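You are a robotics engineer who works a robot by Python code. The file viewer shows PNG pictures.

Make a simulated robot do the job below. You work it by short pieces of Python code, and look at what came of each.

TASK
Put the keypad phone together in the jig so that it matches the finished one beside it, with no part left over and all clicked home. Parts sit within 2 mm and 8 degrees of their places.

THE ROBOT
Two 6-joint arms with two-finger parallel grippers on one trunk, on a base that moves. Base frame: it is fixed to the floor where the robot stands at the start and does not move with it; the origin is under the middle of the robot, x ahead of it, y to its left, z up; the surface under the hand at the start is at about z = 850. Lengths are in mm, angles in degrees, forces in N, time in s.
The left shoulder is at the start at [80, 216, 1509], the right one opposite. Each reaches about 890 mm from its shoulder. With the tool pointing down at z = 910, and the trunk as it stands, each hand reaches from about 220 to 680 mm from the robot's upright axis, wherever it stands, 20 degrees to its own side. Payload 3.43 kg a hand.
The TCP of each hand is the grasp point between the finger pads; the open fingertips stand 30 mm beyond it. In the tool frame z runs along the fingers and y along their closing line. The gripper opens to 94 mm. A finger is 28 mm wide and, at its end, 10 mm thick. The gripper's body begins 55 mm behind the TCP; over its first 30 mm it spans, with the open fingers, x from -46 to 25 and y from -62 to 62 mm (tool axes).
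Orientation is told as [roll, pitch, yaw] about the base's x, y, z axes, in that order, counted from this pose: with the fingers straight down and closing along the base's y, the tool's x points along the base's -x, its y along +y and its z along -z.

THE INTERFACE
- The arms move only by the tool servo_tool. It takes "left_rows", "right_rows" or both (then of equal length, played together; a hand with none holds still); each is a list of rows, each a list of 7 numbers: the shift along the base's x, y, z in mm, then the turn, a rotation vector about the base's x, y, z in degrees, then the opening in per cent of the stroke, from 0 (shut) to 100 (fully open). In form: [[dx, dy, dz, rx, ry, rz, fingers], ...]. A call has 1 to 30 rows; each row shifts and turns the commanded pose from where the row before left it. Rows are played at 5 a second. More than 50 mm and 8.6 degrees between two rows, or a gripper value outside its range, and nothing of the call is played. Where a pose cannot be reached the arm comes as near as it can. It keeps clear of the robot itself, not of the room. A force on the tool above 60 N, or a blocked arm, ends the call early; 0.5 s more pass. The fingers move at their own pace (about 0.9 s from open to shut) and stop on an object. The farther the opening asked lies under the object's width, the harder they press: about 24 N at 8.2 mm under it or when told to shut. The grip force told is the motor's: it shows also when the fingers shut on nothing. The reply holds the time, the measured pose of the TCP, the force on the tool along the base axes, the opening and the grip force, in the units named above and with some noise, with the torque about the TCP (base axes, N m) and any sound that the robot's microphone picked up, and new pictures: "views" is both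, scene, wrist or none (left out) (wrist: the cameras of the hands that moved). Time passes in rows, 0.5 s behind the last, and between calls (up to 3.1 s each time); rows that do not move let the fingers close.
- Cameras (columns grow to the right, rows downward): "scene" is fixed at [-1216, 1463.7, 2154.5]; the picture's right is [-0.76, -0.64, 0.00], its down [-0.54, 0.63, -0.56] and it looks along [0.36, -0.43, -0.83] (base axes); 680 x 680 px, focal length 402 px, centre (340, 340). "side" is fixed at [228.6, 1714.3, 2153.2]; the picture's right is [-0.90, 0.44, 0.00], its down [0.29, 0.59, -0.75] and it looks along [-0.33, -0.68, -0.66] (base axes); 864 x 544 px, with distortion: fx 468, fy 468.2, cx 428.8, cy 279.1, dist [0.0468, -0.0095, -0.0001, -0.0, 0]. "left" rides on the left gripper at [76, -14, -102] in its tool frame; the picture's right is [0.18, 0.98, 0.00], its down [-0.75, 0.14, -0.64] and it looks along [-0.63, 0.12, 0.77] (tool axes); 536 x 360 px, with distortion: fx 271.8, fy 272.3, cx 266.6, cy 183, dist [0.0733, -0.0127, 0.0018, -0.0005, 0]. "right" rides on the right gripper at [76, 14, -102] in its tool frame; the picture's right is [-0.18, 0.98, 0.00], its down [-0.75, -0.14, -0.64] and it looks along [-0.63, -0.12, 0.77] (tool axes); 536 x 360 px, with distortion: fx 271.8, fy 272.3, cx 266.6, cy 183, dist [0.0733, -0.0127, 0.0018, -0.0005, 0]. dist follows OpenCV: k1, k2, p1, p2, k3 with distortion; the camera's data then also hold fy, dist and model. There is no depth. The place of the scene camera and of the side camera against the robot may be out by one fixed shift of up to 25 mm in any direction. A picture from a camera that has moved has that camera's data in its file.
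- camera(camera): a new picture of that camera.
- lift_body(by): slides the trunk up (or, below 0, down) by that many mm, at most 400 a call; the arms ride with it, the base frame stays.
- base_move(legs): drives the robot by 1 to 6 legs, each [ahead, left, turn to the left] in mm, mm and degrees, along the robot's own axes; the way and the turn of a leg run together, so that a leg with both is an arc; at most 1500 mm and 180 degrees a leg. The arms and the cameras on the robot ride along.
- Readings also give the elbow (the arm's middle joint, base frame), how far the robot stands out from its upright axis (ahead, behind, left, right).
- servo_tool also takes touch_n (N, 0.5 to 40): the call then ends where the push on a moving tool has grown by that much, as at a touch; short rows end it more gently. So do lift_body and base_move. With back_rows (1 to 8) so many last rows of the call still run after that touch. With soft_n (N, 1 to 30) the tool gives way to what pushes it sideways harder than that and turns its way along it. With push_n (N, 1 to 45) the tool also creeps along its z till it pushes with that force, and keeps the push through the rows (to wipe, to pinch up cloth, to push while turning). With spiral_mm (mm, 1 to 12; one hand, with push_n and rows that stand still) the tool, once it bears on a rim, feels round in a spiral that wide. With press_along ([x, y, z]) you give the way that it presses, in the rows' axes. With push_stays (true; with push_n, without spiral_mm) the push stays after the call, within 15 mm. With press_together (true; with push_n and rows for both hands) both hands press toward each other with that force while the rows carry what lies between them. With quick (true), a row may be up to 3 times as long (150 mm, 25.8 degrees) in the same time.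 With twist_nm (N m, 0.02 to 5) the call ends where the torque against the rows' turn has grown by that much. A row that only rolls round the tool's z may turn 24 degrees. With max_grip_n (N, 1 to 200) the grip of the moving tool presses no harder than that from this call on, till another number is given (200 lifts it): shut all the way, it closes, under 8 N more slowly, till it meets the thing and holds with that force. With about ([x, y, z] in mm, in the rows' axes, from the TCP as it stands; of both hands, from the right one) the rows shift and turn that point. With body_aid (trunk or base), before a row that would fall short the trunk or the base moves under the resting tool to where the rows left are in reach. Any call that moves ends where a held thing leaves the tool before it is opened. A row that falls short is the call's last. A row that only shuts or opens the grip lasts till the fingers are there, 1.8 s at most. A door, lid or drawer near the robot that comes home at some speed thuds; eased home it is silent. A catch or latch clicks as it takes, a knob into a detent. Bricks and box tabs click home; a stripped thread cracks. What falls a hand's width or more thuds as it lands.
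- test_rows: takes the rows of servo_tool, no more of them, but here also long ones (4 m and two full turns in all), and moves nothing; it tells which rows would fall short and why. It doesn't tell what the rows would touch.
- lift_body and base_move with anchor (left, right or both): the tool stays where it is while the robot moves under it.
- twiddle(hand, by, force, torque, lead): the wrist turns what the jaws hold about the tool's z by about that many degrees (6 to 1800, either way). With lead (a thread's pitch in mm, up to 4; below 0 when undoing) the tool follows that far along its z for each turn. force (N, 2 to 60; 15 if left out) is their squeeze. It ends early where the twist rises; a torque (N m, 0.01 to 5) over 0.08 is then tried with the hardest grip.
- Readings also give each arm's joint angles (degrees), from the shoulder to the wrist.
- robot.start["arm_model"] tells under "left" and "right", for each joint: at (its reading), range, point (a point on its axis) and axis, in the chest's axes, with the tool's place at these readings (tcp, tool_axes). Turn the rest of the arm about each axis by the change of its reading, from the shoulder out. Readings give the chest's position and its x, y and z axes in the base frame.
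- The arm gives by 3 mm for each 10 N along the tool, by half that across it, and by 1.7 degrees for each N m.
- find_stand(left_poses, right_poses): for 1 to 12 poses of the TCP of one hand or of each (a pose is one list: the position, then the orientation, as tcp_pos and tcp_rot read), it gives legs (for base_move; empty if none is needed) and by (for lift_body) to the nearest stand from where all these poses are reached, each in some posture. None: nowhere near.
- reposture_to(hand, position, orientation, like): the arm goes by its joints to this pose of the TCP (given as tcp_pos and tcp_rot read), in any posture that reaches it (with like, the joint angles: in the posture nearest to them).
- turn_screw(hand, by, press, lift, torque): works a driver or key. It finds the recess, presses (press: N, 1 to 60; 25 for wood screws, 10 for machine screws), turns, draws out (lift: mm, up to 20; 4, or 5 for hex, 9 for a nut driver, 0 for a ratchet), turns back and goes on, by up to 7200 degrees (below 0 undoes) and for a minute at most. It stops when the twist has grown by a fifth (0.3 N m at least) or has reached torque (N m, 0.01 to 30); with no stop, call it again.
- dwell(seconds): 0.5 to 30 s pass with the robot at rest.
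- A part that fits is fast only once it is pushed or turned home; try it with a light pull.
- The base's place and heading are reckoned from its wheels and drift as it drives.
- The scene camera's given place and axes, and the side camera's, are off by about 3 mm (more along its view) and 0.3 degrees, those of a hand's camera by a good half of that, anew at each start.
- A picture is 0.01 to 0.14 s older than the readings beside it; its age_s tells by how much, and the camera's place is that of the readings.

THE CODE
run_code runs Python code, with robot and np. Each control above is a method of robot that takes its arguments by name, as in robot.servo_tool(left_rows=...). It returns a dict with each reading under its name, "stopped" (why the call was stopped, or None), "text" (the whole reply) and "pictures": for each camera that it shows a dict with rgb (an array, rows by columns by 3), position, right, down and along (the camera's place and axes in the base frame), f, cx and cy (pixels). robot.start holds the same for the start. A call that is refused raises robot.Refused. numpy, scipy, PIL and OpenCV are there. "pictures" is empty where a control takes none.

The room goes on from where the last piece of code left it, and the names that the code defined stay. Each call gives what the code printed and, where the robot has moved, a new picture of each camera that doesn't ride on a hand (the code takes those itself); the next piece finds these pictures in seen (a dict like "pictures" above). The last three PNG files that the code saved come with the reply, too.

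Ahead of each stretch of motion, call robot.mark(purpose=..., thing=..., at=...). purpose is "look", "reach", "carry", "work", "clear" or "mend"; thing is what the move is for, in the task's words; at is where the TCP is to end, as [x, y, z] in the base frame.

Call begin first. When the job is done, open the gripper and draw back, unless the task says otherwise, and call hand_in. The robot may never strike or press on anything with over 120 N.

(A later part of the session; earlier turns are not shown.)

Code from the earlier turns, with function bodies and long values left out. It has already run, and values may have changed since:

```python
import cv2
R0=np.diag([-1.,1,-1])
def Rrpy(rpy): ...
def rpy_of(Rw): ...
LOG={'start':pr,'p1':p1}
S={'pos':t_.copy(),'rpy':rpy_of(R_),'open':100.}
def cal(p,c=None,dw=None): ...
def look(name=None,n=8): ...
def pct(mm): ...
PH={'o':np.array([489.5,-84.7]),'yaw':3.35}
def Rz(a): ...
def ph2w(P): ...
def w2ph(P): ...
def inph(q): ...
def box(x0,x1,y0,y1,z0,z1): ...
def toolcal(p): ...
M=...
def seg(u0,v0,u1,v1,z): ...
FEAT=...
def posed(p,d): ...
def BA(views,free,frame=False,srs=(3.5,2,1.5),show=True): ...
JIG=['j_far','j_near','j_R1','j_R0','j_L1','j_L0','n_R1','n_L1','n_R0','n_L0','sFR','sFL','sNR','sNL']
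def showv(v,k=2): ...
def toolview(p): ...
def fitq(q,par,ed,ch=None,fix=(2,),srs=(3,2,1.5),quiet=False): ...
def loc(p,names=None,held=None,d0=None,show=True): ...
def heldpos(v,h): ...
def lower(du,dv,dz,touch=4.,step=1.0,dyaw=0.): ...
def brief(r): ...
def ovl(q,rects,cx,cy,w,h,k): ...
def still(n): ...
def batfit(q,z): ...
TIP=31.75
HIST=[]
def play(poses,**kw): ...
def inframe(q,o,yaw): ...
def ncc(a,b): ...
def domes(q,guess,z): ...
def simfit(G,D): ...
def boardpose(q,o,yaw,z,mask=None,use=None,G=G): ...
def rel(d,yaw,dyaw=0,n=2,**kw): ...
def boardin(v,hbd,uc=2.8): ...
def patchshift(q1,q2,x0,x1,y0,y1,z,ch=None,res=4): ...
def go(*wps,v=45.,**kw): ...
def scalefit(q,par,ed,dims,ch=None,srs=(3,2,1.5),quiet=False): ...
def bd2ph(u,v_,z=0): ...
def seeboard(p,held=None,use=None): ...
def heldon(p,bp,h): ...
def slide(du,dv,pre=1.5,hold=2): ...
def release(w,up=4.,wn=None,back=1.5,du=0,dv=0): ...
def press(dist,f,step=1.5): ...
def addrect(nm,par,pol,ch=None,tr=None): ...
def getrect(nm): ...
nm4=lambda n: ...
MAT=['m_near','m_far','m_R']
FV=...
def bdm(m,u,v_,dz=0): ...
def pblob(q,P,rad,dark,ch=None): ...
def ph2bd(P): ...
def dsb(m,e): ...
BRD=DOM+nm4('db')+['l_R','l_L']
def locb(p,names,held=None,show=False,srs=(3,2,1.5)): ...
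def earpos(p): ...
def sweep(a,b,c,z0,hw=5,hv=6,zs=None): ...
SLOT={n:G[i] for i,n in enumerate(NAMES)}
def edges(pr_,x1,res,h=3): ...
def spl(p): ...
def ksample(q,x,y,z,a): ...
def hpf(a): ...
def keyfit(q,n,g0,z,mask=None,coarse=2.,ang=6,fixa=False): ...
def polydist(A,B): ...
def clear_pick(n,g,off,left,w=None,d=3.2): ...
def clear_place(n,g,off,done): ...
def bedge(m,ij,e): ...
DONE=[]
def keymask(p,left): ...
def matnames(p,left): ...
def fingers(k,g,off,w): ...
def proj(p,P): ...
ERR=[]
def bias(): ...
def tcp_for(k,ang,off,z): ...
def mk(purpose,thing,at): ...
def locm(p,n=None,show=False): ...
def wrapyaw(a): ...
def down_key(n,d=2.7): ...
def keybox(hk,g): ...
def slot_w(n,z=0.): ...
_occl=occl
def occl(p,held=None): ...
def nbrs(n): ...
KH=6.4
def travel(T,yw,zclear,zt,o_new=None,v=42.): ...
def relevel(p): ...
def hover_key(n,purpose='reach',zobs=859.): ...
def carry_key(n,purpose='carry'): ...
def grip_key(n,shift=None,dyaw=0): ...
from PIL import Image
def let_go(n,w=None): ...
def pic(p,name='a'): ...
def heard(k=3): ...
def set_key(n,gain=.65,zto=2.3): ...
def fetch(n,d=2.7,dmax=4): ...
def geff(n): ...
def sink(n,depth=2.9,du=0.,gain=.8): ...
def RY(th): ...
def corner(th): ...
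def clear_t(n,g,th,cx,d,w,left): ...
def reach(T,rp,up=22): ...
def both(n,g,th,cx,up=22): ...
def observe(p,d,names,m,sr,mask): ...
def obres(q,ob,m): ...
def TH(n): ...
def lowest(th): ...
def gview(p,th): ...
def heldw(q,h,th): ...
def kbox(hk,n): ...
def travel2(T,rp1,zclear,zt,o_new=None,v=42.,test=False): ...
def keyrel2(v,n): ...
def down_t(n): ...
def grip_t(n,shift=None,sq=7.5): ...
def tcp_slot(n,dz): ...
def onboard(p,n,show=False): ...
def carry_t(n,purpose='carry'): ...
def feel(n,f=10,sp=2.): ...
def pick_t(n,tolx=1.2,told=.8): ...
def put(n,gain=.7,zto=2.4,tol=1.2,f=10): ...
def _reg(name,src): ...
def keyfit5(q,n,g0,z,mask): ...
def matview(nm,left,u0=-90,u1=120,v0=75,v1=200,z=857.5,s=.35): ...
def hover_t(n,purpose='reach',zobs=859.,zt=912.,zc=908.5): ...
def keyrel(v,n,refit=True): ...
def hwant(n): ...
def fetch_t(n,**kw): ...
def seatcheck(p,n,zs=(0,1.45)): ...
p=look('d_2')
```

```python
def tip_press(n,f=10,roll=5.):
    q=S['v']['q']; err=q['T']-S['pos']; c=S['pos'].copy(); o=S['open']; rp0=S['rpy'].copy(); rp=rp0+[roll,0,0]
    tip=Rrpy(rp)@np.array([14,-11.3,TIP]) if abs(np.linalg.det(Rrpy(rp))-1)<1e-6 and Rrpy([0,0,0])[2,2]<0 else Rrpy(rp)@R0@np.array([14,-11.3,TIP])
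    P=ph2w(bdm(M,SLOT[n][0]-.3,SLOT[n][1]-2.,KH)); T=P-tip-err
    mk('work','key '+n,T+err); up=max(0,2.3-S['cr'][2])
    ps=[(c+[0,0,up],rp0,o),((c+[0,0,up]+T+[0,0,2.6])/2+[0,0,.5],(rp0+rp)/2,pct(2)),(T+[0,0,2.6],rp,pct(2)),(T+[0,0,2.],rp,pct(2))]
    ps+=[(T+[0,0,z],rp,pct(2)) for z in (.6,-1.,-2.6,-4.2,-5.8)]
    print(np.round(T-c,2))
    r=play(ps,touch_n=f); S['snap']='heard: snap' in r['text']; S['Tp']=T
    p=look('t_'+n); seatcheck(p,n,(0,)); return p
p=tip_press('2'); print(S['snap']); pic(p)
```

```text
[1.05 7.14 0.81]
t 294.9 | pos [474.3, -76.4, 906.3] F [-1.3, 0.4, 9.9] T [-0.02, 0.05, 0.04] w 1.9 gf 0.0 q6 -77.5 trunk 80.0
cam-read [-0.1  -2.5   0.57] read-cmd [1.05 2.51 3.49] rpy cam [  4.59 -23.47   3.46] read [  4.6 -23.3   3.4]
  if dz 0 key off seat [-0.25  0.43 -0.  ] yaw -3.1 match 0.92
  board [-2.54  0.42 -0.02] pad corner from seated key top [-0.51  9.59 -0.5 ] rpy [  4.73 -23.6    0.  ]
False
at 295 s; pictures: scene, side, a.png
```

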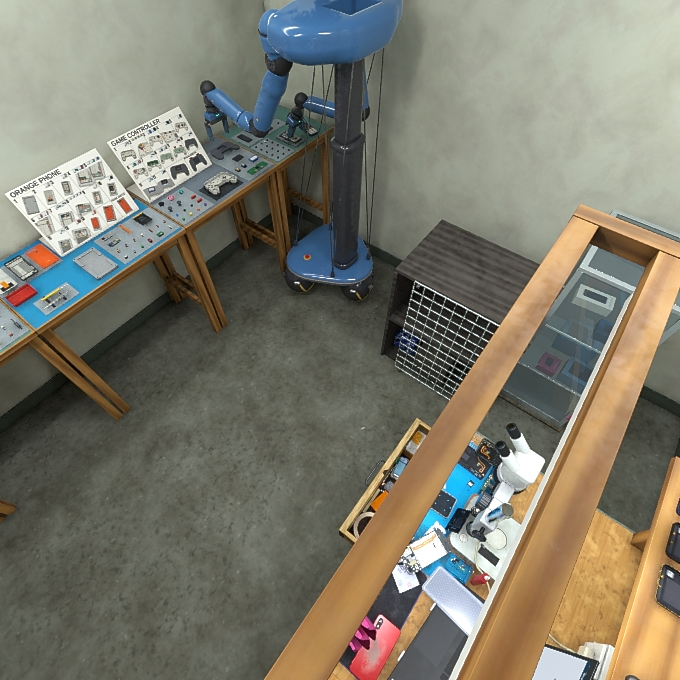

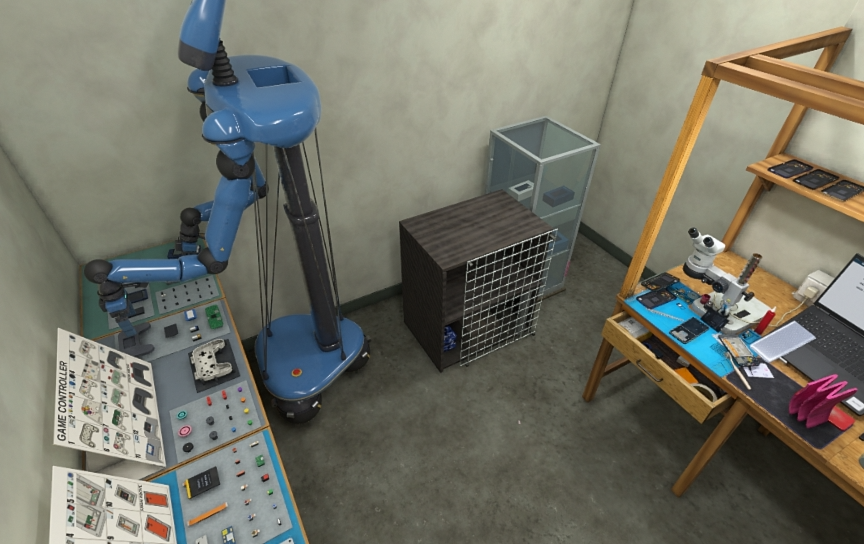

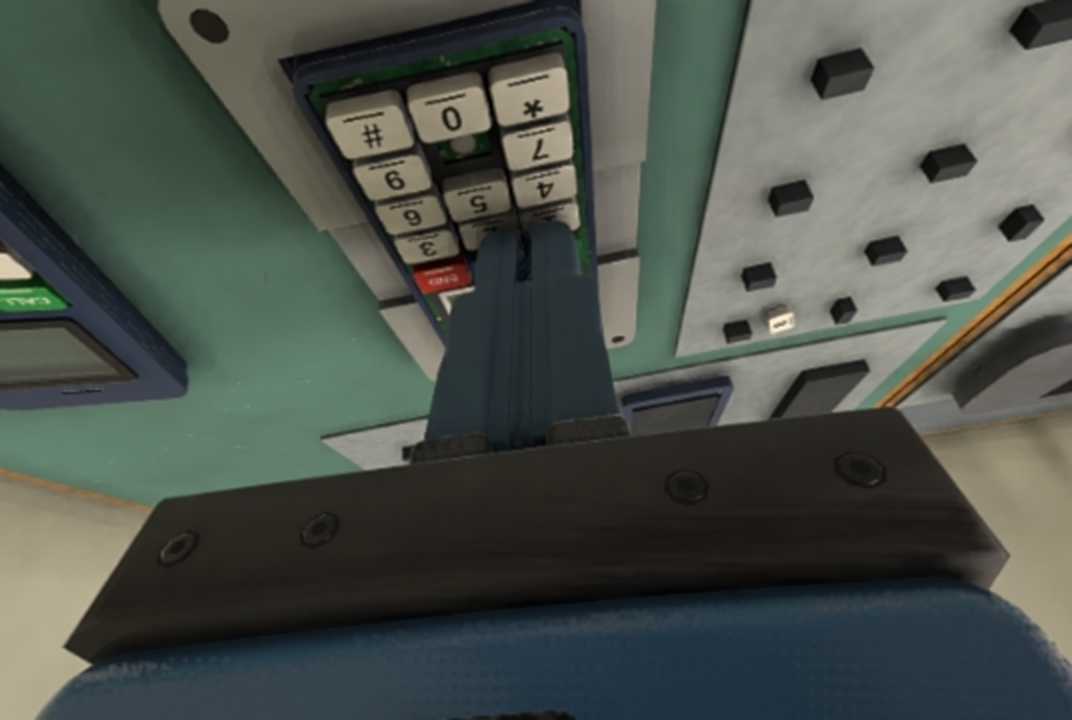

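```python
r=press(3.6,9,1.2); print(heard(1))
p=look('t2_2'); seatcheck(p,'2',(0,))
Image.fromarray(np.clip(p['rgb']*1.4,0,255).astype(np.uint8)).crop((200,70,320,160)).resize((1200,900),Image.BICUBIC).save('/tmp/a.png')
```

```text
t 295.7 | pos [474.2, -76.4, 906.1] F [-1.5, -2.7, 16.8] T [-0.13, 0.04, 0.01] w 1.9 gf 0.2 q6 -77.2 trunk 80.0
   >> heard: snap
['heard: snap']
cam-read [ 0.1  -1.99 -0.48] read-cmd [0.95 2.51 6.89] rpy cam [  4.61 -23.65   3.44] read [  4.5 -23.6   3.3]
  if dz 0 key off seat [-0.28  0.54 -0.  ] yaw -3.3 match 0.91
  board [-2.59  0.44 -0.02] pad corner from seated key top [-0.5   9.56 -0.77] rpy [  4.74 -23.81   0.  ]
at 296 s; pictures: scene, side, a.png
```

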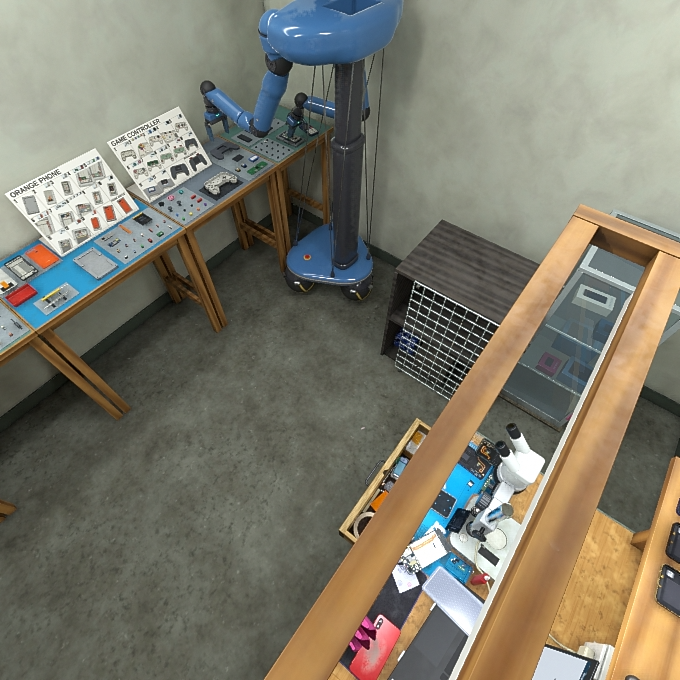

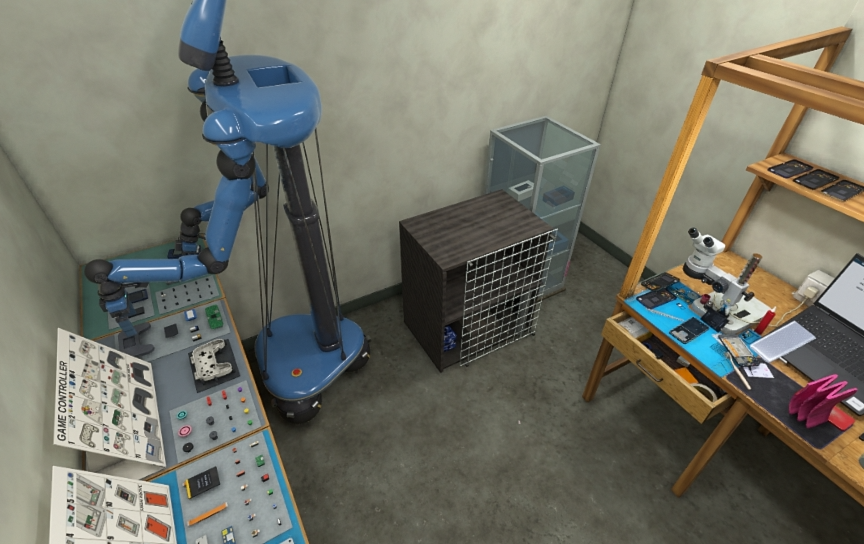

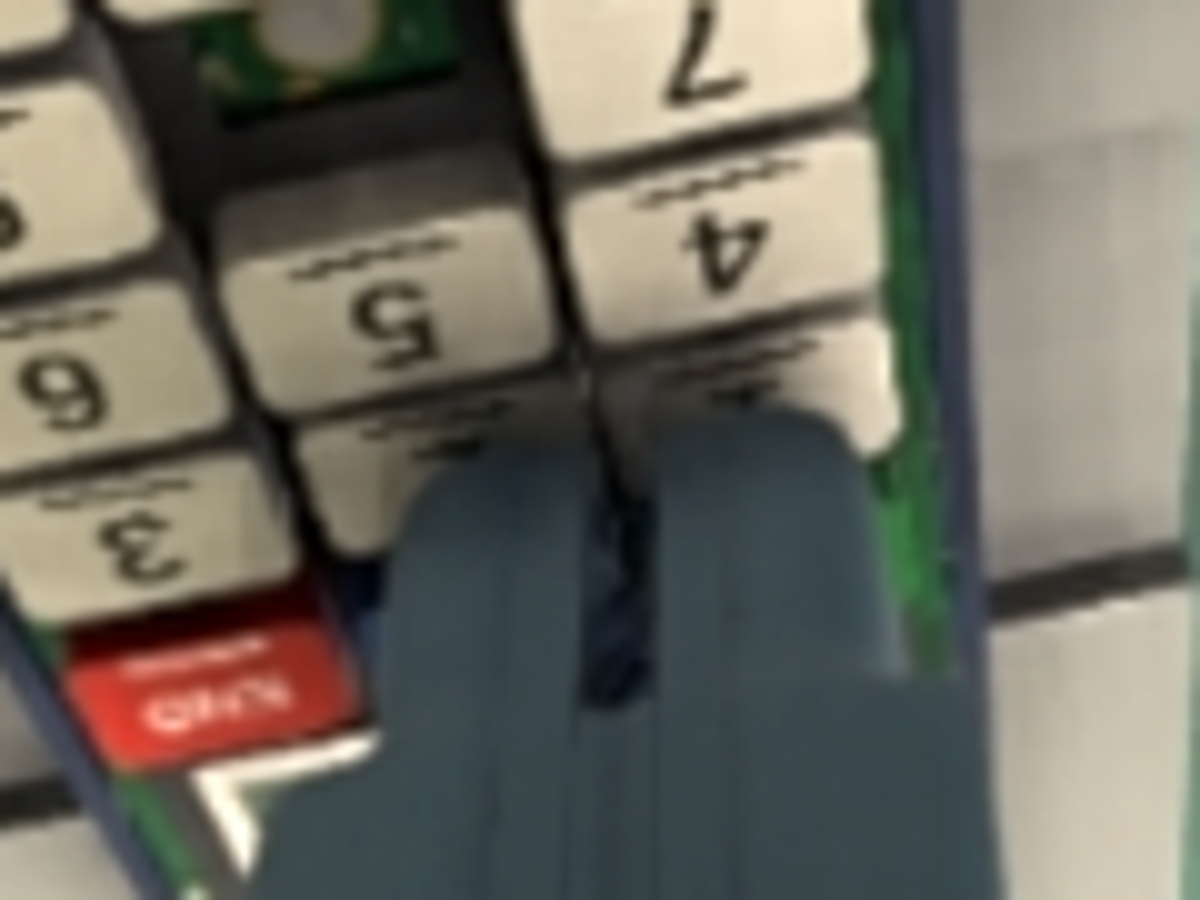

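```python
DONE.append('2'); ERR.clear()
p=hover_t('8')
if S['match']>.75 and np.abs(S['h'][:2]-hwant('8')[:2]).max()<3.5: p=down_t('8')
pic(p)
```

```text
t 299.7 | pos [582.1, 30.3, 896.3] F [0.1, 0.4, -0.1] T [0.02, 0.01, 0.01] w 19.4 gf 0.0 q6 -99.8 trunk 80.0
['heard: snap']
cam-read [ 1.38 -0.38  0.87] read-cmd [ 0.88  1.17 -1.08] rpy cam [  0.15 -16.06 -68.82] read [  0. -16. -69.]
 mat fix: n 31 d [ 0.41  0.61 -0.69 -0.26 -0.07  0.06] true-cmd [ 1.3   1.77 -1.77]
 key 8 [0.09 0.51 0.   0.88] match 0.94
 key in hand [ -1.78  -1.59 -38.11  -0.31] wanted [ -2.51   0.   -32.38] | near corner from key top [-2.73  1.66  3.7 ]
t 300.8 | pos [581.6, 30.0, 890.7] F [-0.2, -0.3, -0.6] T [0.01, -0.01, 0.01] w 19.4 gf 0.0 q6 -98.8 trunk 80.0
cam-read [ 0.37 -0.66 -0.47] read-cmd [ 1.04  1.34 -0.16] rpy cam [ 6.000e-02 -1.608e+01 -6.880e+01] read [  0. -16. -69.]
 mat fix: n 29 d [ 0.33  0.89 -1.31 -0.23 -0.09  0.09] true-cmd [ 1.37  2.22 -1.47]
 key 8 [-0.03  0.02  0.    0.64] match 0.93
 key in hand [ -1.62  -1.07 -31.89  -0.34] wanted [ -2.51   0.   -32.38] | near corner from key top [-2.89  1.1  -2.51]
at 301 s; pictures: scene, side, a.png
```

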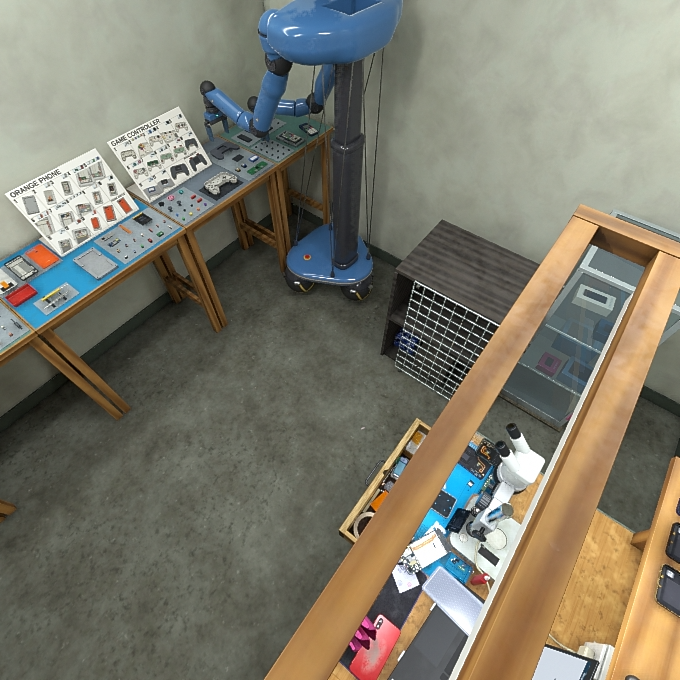

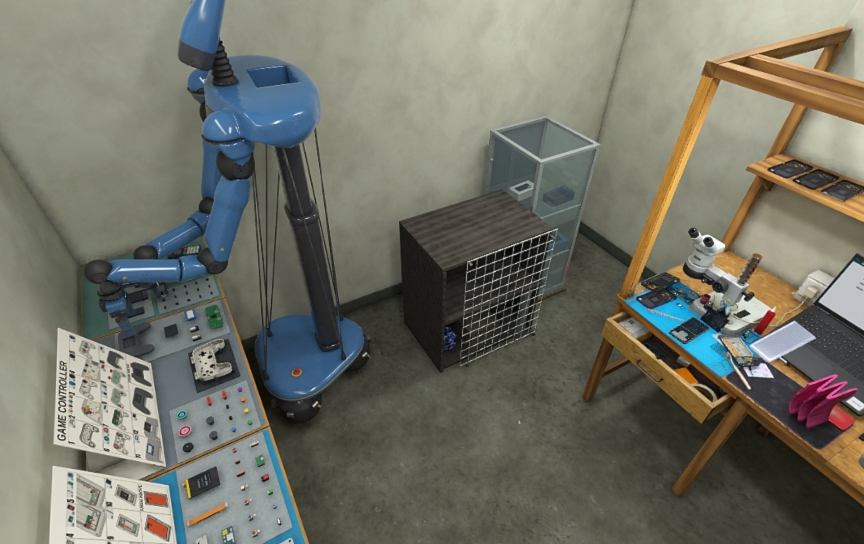

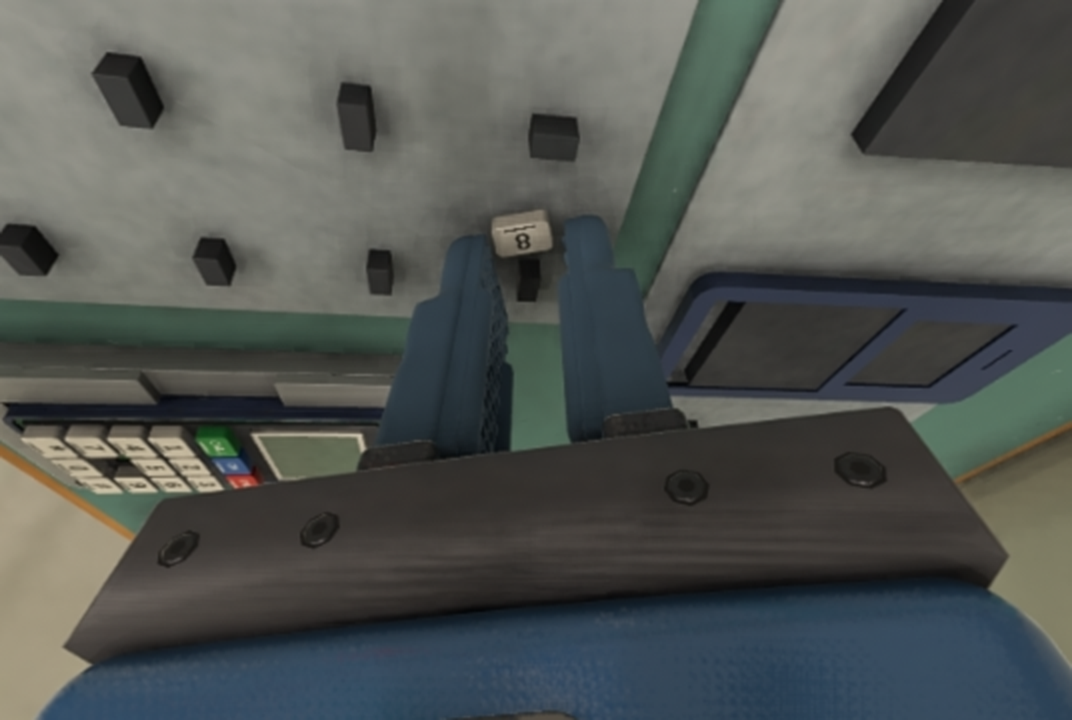

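```python
print([('heard' in t) for t in HIST[-3:]])
p=grip_t('8',sq=6.)
if S['r']['right_gripper_width']>13.3:
    p=carry_t('8')
    if np.abs(S['e'][:2]).max()<3: p=set_key('8',.75,zto=3.1)
pic(p)
```

```text
[True, False, False]
t 301.6 | pos [581.3, 29.6, 891.2] F [0.3, 0.3, 0.6] T [-0.05, 0.03, 0.0] w 14.0 gf 14.7 q6 -98.9 trunk 80.0
cam-read [ 0.36 -0.65 -0.48] read-cmd [0.74 0.94 0.34] rpy cam [ 5.000e-02 -1.608e+01 -6.879e+01] read [  0.  -15.9 -69. ]
 width 14.0 held [ -1.97   0.04 -32.24   0.89] match 0.93 corner from key top [-2.73 -0.04 -2.14]
t 305.1 | pos [452.6, -86.2, 914.2] F [0.8, 0.2, -0.8] T [0.0, 0.01, 0.01] w 14.0 gf 14.0 q6 -89.4 trunk 80.0
cam-read [-0.45 -0.58  0.44] read-cmd [ 1.32  1.63 -0.32] rpy cam [  0.23 -16.16   3.5 ] read [  0.2 -16.1   3.4]
 board [-2.73  0.4  -0.01] n 18 ['K9', 'K*', 'K#', 'K7', 'K0', 'K2'] | slip [ 0.06  0.   -1.19] 0.92 | KEY OFF SEAT [ 0.04 -0.67  9.5 ] yaw 0.1 | true-cmd [ 0.72  0.69 -0.79]
t 306.2 | pos [452.4, -85.2, 908.8] F [0.1, -0.1, -0.5] T [-0.01, 0.0, -0.01] w 14.0 gf 14.0 q6 -88.4 trunk 80.0
cam-read [-0.3  -2.2   0.71] read-cmd [1.17 2.13 0.68] rpy cam [  0.21 -16.15   3.34] read [  0.2 -16.    3.2]
 board [-2.7   0.5   0.07] n 17 ['K*', 'K#', 'K5', 'KOK', 'K0'] | slip [ 0.04 -0.01 -0.7 ] 0.92 | KEY OFF SEAT [-0.6  -0.51  3.94] yaw -0.08 | true-cmd [0.18 0.35 0.05]
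at 306 s; pictures: scene, side, a.png
```

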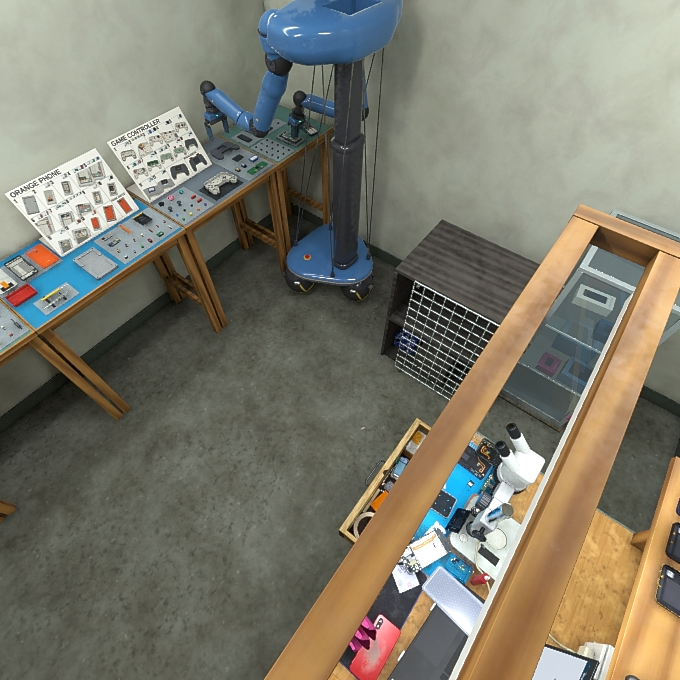

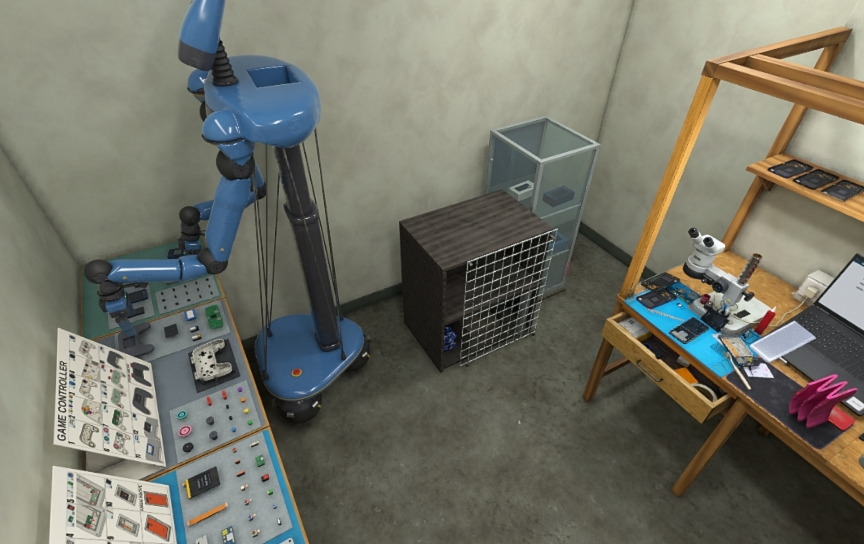

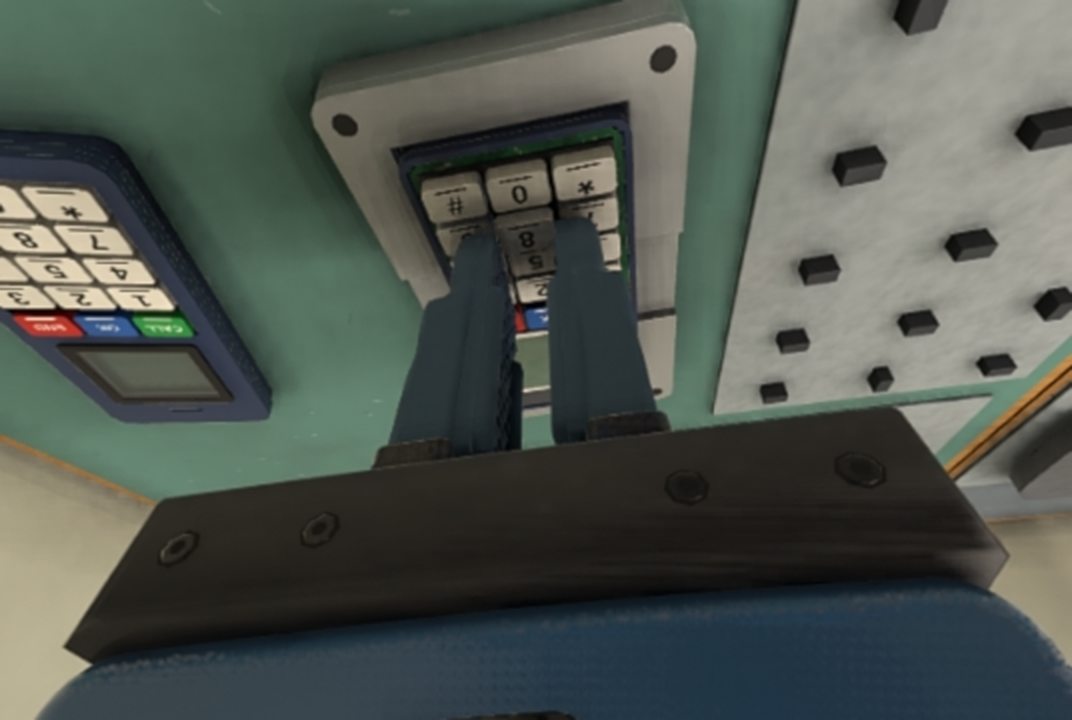

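```python
p=set_key('8',.65,zto=2.2)
if np.abs(S['e'][:2]).max()<.75:
    mk('work','key 8',tcp_slot('8',0)[0])
    play([(S['pos'],S['rpy'],pct(18.3))]); print(heard(1))
    p=look('d_8'); seatcheck(p,'8')
pic(p)
```

```text
t 307.0 | pos [452.9, -85.2, 907.2] F [0.0, 0.1, -0.4] T [0.01, 0.01, 0.02] w 14.0 gf 13.4 q6 -88.1 trunk 80.0
cam-read [-0.65 -0.31  0.68] read-cmd [1.3  1.78 0.82] rpy cam [  0.15 -16.18   3.34] read [  0.2 -16.    3.2]
 board [-2.73  0.44  0.03] n 18 ['K*', 'K#', 'K5', 'KOK', 'K0', 'K2'] | slip [ 0.03 -0.01 -0.62] 0.92 | KEY OFF SEAT [0.63 0.48 2.17] yaw -0.02 | true-cmd [0.94 1.05 0.01]
t 307.8 | pos [453.0, -85.2, 907.1] F [0.4, -0.1, 0.4] T [-0.03, -0.01, -0.01] w 18.1 gf 0.0 q6 -88.1 trunk 80.0
[]
cam-read [-0.66 -0.3   0.77] read-cmd [1.4  1.78 0.72] rpy cam [  0.15 -16.17   3.34] read [  0.2 -16.    3.2]
  if dz 0 key off seat [-0.19 -0.09 -0.  ] yaw 0.7 match 0.94
  if dz 1.45 key off seat [-1.46  0.1   1.45] yaw 0.7 match 0.93
  board [-2.56  0.41 -0.01] pad corner from seated key top [-2.2   0.46 -0.06] rpy [  0.17 -16.36   0.03]
at 308 s; pictures: scene, side, a.png
```

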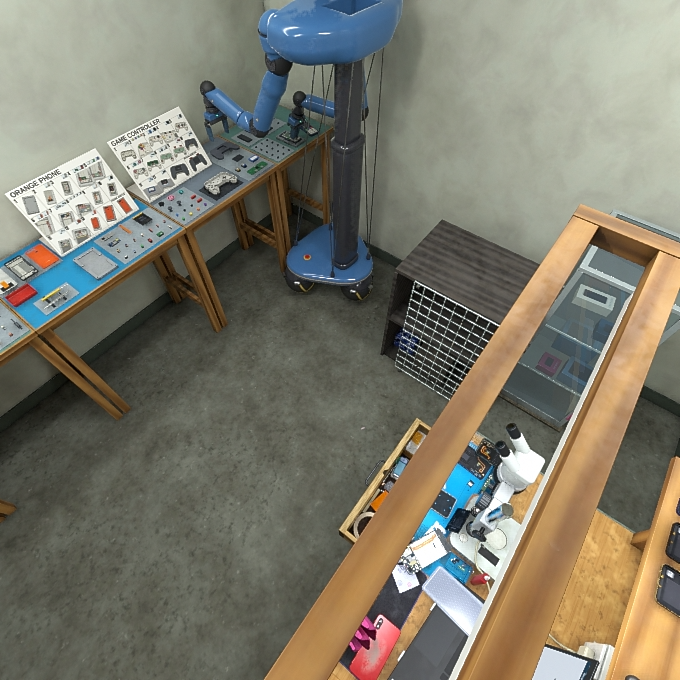

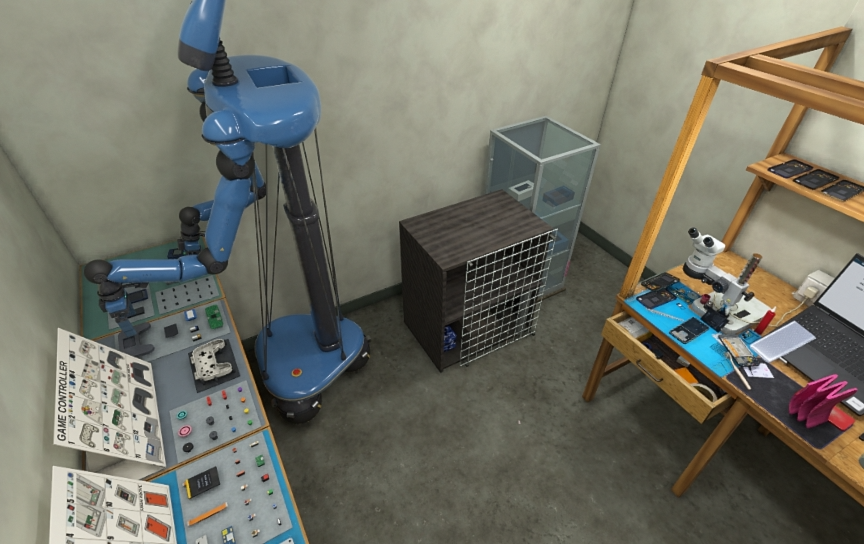

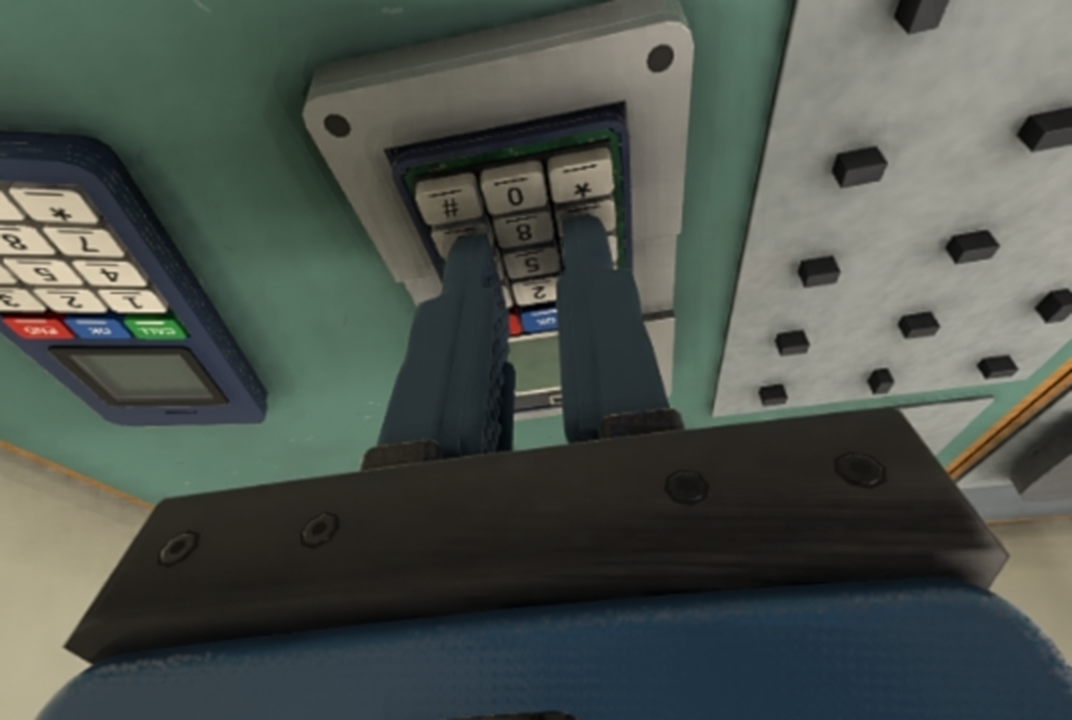

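```python
c=S['pos'].copy(); rp=S['rpy']; o=S['open']; d=Rz(PH['yaw'])@np.array([1.5,-.4,0])
ps=[(c+[0,0,2.3],rp,o),(c+d*.5+[0,0,2.6],rp,pct(2)),(c+d+[0,0,2.6],rp,pct(2)),(c+d+[0,0,2.],rp,pct(2))]+[(c+d+[0,0,z],rp,pct(2)) for z in (.4,-1.4,-3.2,-5.,-6.6,-8.)]
r=play(ps,touch_n=15); print(heard(1))
p=look('t_8'); seatcheck(p,'8',(0,)); pic(p)
```

```text
t 310.9 | pos [454.5, -85.6, 905.8] F [0.6, 0.5, 3.0] T [0.0, 0.03, 0.0] w 2.6 gf 0.1 q6 -88.2 trunk 80.0
   >> heard: snap | stopped in row 10 (right hand): the force on the tool changed by as much as was asked; the commanded pose now lies on the row's line, as far along as the tool got
['heard: snap']
cam-read [ 0.03 -2.7   1.1 ] read-cmd [1.38 1.69 0.  ] rpy cam [  0.15 -16.08   3.46] read [  0.2 -16.    3.2]
  if dz 0 key off seat [-2.19 -1.86 -0.  ] yaw 1.4 match 0.39
  board [-2.57  0.21 -0.18] pad corner from seated key top [-0.96  0.12 -0.17] rpy [  0.28 -16.29   0.22]
at 311 s; pictures: scene, side, a.png
```

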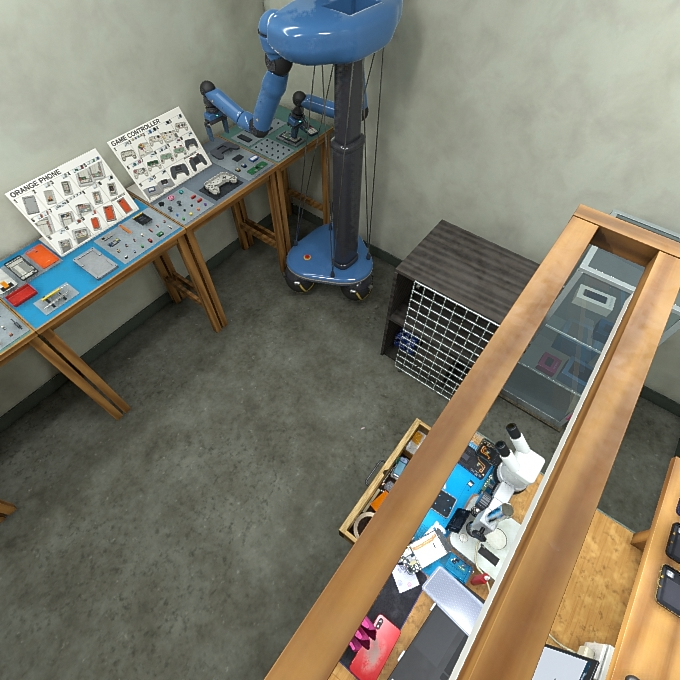

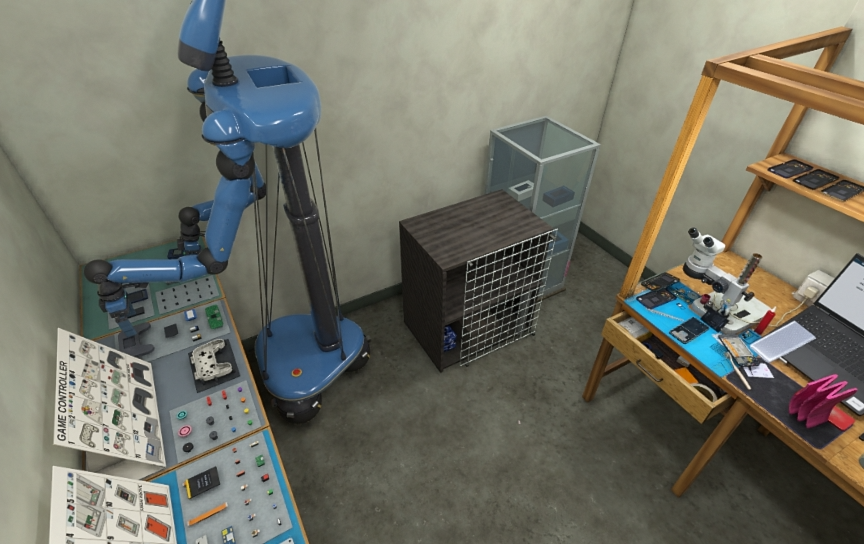

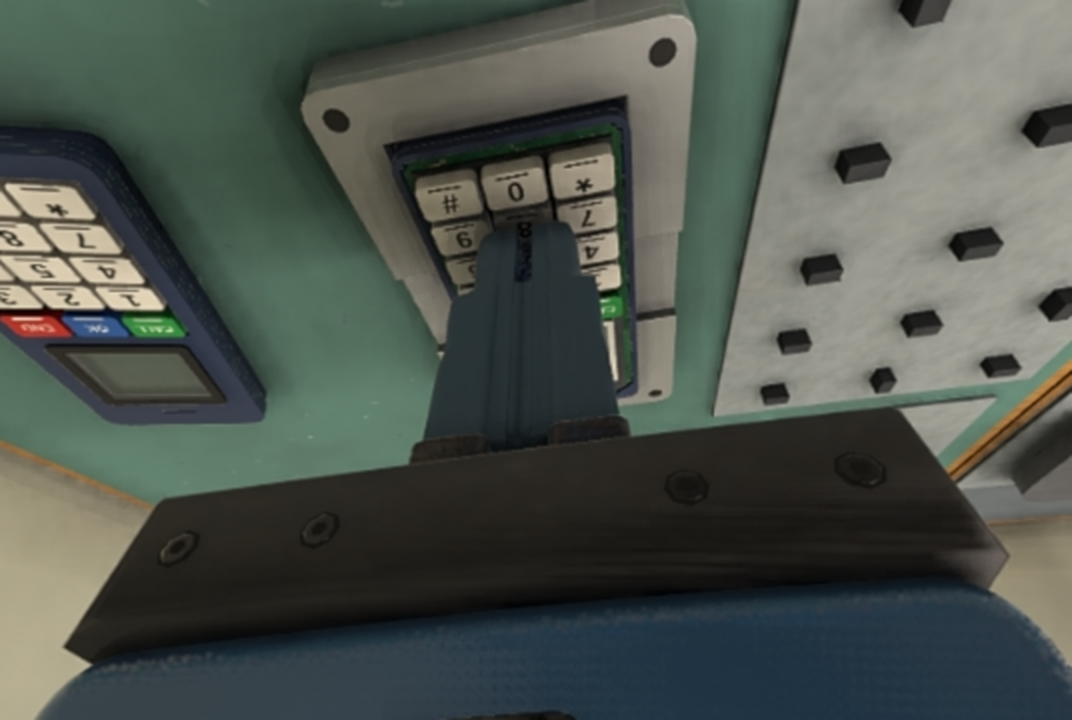

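```python
DONE.append('8')
print(MAT, [ (v.get('name'), v['names'][:3]) for v in FV] if isinstance(FV,list) else FV.keys())
print({k:round(v,2) for k,v in M.items()})
```

```text
['m_near', 'm_far', 'm_R'] [(None, ['m_near', 'm_far', 'm_R']), (None, ['m_near', 'm_far', 'm_R']), (None, ['m_near', 'm_far', 'm_R']), (None, ['m_near', 'm_far', 'm_R']), (None, ['m_near', 'm_far', 'm_R']), (None, ['m_near', 'm_far', 'm_R']), (None, ['m_near', 'm_far', 'm_R'])]
{'zj': 861.95, 'ju': 78.93, 'jv': 43.97, 'nu': 19.98, 'su': 72.0, 'sv': 37.0, 'zf': 863.91, 'wu0': -35.22, 'wu1': 15.36, 'wv': 17.39, 'zr': 866.29, 'ru': 62.0, 'rv': 27.0, 'ou': 64.24, 'ov': 29.21, 'pu': 64.0, 'pv': 29.0, 'zm': 850.87, 'mu0': 140.25, 'mu1': 289.74, 'mv0': -125.15, 'dsp_x': 175.1, 'dsp_y': -10.38, 'dsp_z': 862.29, 'dsp_a': 0.03, 'dsp_l': 33.95, 'dsp_w': 37.95, 'ear_x': 175.16, 'ear_y': -85.49, 'ear_z': 862.18, 'ear_a': -0.41, 'ear_l': 3.77, 'ear_w': 10.74, 'eao_x': 175.0, 'eao_y': -85.4, 'eao_z': 862.0, 'eao_a': 0.0, 'eao_l': 7.2, 'eao_w': 14.2, 'win_x': 239.99, 'win_y': -85.44, 'win_z': 861.99, 'win_a': 0.11, 'win_l': 30.53, 'win_w': 35.03, 'cko_x': 187.11, 'cko_y': 69.53, 'cko_z': 861.07, 'cko_a': 0.19, 'cko_l': 61.09, 'cko_w': 49.36, 'brs_x': 249.05, 'brs_y': -9.65, 'brs_z': 854.36, 'brs_a': 0.29, 'brs_l': 35.88, 'brs_w': 27.17, 'bx': -2.57, 'by': 0.21, 'ba': -0.18, 'bz': 865.58, 'ds_x': 27.0, 'ds_y': 0.06, 'ds_z': 868.66, 'ds_a': -0.3, 'ds_l': 33.95, 'ds_w': 37.95, 'dx': 30.05, 'dy': -0.08, 'dz': 3.07, 'da': -0.26, 'lv': 24.54, 'lz': 1.45, 'ku0': -91.8, 'ku1': 123.55, 'kv0': 68.39, 'kv1': 209.92, 'kz': 850.59, 'gu': -67.96, 'gv': 93.09, 'gz': 858.62}
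at 311 s; pictures: none, as the robot has not moved
```

```python
def rview(q,u0,u1,v0,v1,z,s=.25,gain=1.):
    U,V=np.meshgrid(np.arange(u0,u1,s),np.arange(v1,v0,-s)); uv=proj(q,np.stack([U.ravel(),V.ravel(),np.full(U.size,z)],1)).astype(np.float32)
    im=cv2.remap(q['rgb'],uv[:,0].reshape(U.shape),uv[:,1].reshape(U.shape),cv2.INTER_CUBIC); im=np.clip(im*gain,0,255).astype(np.uint8).copy()
    for u in range(int(np.ceil(u0/10))*10,int(u1),10): cv2.line(im,(int((u-u0)/s),0),(int((u-u0)/s),8),(255,255,0)); (u%20==0) and cv2.putText(im,str(u),(int((u-u0)/s)-12,20),0,.4,(255,255,0))
    for v in range(int(np.ceil(v0/10))*10,int(v1),10): cv2.line(im,(0,int((v1-v)/s)),(8,int((v1-v)/s)),(255,255,0)); cv2.putText(im,str(v),(10,int((v1-v)/s)+4),0,.4,(255,255,0))
    return im
Q={}
for nm,left in [('h_8',['8']),('g_8',['8']),('h_#',['#','8','4']),('h_OK',['OK','8','0','2']),('h_4',['4','8','OK'])]:
    Q[nm]=matview(nm,left)[1]
for nm in('far0','far1','ear0','dis0','brd0'):
    Q[nm]=inph(cal(LOG[nm]))
ims=[]
for nm in ['h_8','h_#','h_OK','far0','far1','brd0']:
    im=rview(Q[nm],135,295,25,115,863,.25,1.4); cv2.putText(im,nm,(60,50),0,.7,(255,0,0),2); ims.append(im)
Image.fromarray(np.vstack([np.hstack(ims[:2]),np.hstack(ims[2:4]),np.hstack(ims[4:])])).save('/tmp/a.png')
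```

```text
at 311 s; pictures: a.png
```

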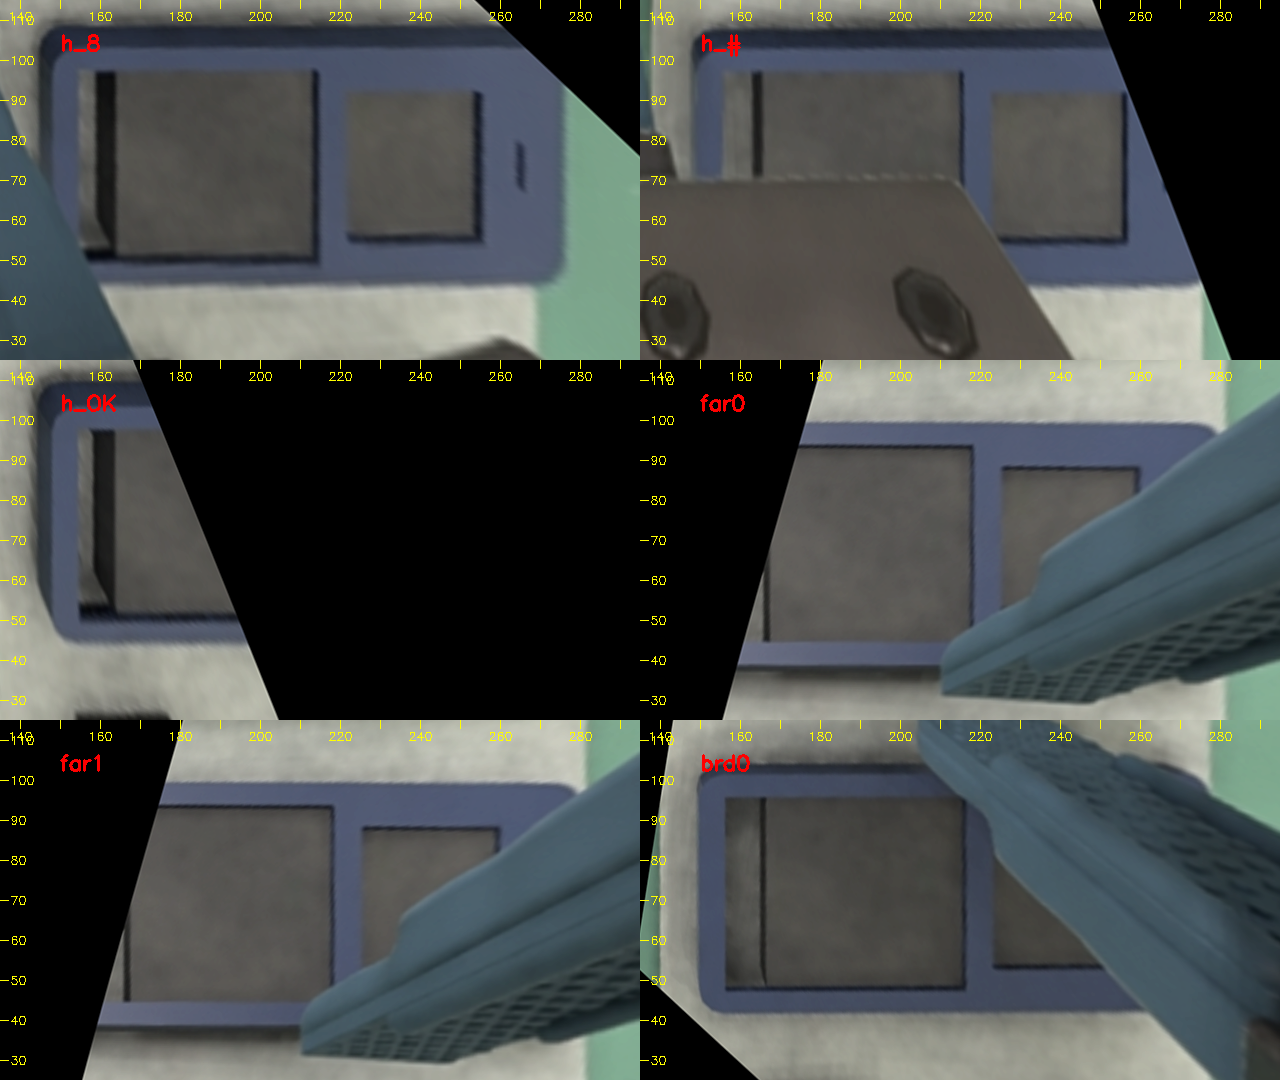

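```python
M.update(cv_x=214.5,cv_y=70.,cv_z=860.,cv_a=0.,cv_l=128.,cv_w=58.,ck0=-58.,ck1=3.,ckw=24.7,cd0=10.,cd1=45.,cdw=19.)
def cvp(m,u,v_,dz=0): return np.array([m['cv_x'],m['cv_y'],m['cv_z']+dz])+Rz(m['cv_a'])@[u,v_,0]
BL=np.array([-.6,-.6,1.2],np.float32)*2
def cfeat(nm,fn,pol): FEAT[nm]=((lambda m,fn=fn: np.array([cvp(m,*a) for a in fn(m)])),pol,None)
# each edge runs with the blue top face on its left
CE={'cL':lambda m:[(52,m['cv_w']/2),(-52,m['cv_w']/2)],'cR':lambda m:[(-52,-m['cv_w']/2),(52,-m['cv_w']/2)],
    'cN':lambda m:[(-m['cv_l']/2,19),(-m['cv_l']/2,-19)],'cF':lambda m:[(m['cv_l']/2,-19),(m['cv_l']/2,19)],
    'ckL':lambda m:[(m['ck0']+13,m['ckw']),(m['ck1']-4,m['ckw'])],'ckR':lambda m:[(m['ck1']-4,-m['ckw']),(m['ck0']+13,-m['ckw'])],
    'ckN':lambda m:[(m['ck0'],-20),(m['ck0'],20)],'ckF':lambda m:[(m['ck1'],20),(m['ck1'],-20)],
    'cdL':lambda m:[(m['cd0']+4,m['cdw']),(m['cd1']-4,m['cdw'])],'cdR':lambda m:[(m['cd1']-4,-m['cdw']),(m['cd0']+4,-m['cdw'])],
    'cdN':lambda m:[(m['cd0'],-15),(m['cd0'],15)],'cdF':lambda m:[(m['cd1'],15),(m['cd1'],-15)]}
for k,fn in CE.items():
    f=(lambda m,fn=fn: np.array([cvp(m,*a) for a in fn(m)]))
    FEAT[k+'+']=(f,1,None); FEAT[k+'-']=(f,-1,None); FEAT[k+'b']=(f,1,np.array([-1.,-.3,1.5],np.float32))
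def cnames(q):
    out=[]; cp=q['position']
    for k in CE:
        A,B=FEAT[k+'+'][0](M); nrm=np.cross(B-A,[0,0,1]); nrm/=np.linalg.norm(nrm); s_=(cp-A)@nrm/(cp[2]-A[2])
        if s_>.35: out.append(k+'+')      # its dark side face shows
        elif s_<0: out.append(k+'b')
    return out
def drawc(q,names,s=2):
    im=cv2.resize(np.clip(q['rgb']*1.3,0,255).astype(np.uint8),None,fx=s,fy=s,interpolation=cv2.INTER_CUBIC)
    for k in names:
        A,B=FEAT[k][0](M); uv=proj(q,A+np.linspace(0,1,12)[:,None]*(B-A))
        for a in uv:
            if a[0]>0: cv2.circle(im,tuple(np.round((a+.5)*s-.5).astype(int)),1,(255,0,0),-1)
    return im
Dk=list(DONE); 
CVV=[dict(p=LOG['h_8'],names=matnames(LOG['h_8'],['8'])+JIG),dict(p=LOG['h_#'],names=matnames(LOG['h_#'],['#','8','4','0','OK'])+JIG),dict(p=LOG['h_OK'],names=matnames(LOG['h_OK'],['OK','8','0','2'])+JIG)]
BA(CVV,[],srs=(3,2,1.5),show=False)
for v in FV: print([k for k in LOG if LOG[k] is v['p']],v['names'],np.round(v['d'],2))
ims=[drawc(inph(posed(v['p'],v['d'])),[k+'+' for k in CE],1) for v in CVV+FV[:3]]
Image.fromarray(np.vstack([np.hstack(ims[:3]),np.hstack(ims[3:])])).save('/tmp/a.png')
```

```text
['dis0'] ['m_near', 'm_far', 'm_R', 'dsp0', 'dsp1', 'dsp2', 'dsp3', 'ear0', 'ear1', 'ear2', 'ear3', 'eao0', 'eao1', 'brs0', 'brs3', 'cko1', 'cko2', 'cko3'] [ 0.44 -0.17 -0.03  0.02 -0.02 -0.02]
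['dis1'] ['m_near', 'm_far', 'm_R', 'dsp0', 'dsp1', 'dsp2', 'dsp3', 'ear0', 'ear1', 'ear2', 'ear3', 'eao0', 'eao1', 'brs0', 'brs3', 'cko1', 'cko2', 'cko3'] [-0.09 -0.79 -0.28  0.09  0.06 -0.05]
['far1r'] ['m_near', 'm_far', 'm_R', 'dsp0', 'dsp1', 'dsp2', 'dsp3', 'ear0', 'ear1', 'ear2', 'ear3', 'win0', 'win1', 'win2', 'win3', 'eao0', 'eao1', 'cko0', 'cko1', 'cko2'] [ 0.24 -0.13 -0.11 -0.01 -0.05  0.08]
['bat0'] ['m_near', 'm_far', 'm_R', 'dsp0', 'dsp1', 'dsp2', 'dsp3', 'win2', 'cko0', 'cko1'] [-0.59 -1.39 -0.24  0.01  0.04  0.04]
['p1r'] ['m_near', 'm_far', 'm_R', 'win0', 'win1', 'win2', 'win3'] [ 0.21 -0.62  0.82  0.   -0.05 -0.02]
['ear0'] ['m_near', 'm_far', 'm_R', 'ear0', 'ear1', 'ear2', 'ear3', 'eao0', 'eao1', 'brs2', 'brs3', 'cko0', 'cko1', 'win0'] [-1.4  -0.78 -0.17  0.1  -0.02 -0.12]
['brd0'] ['m_near', 'm_far', 'm_R', 'brs0', 'brs1', 'brs3', 'cko0', 'cko1', 'cko2', 'cko3'] [-0.31  5.03  0.21 -0.08 -0.04  0.02]
at 311 s; pictures: a.png
```

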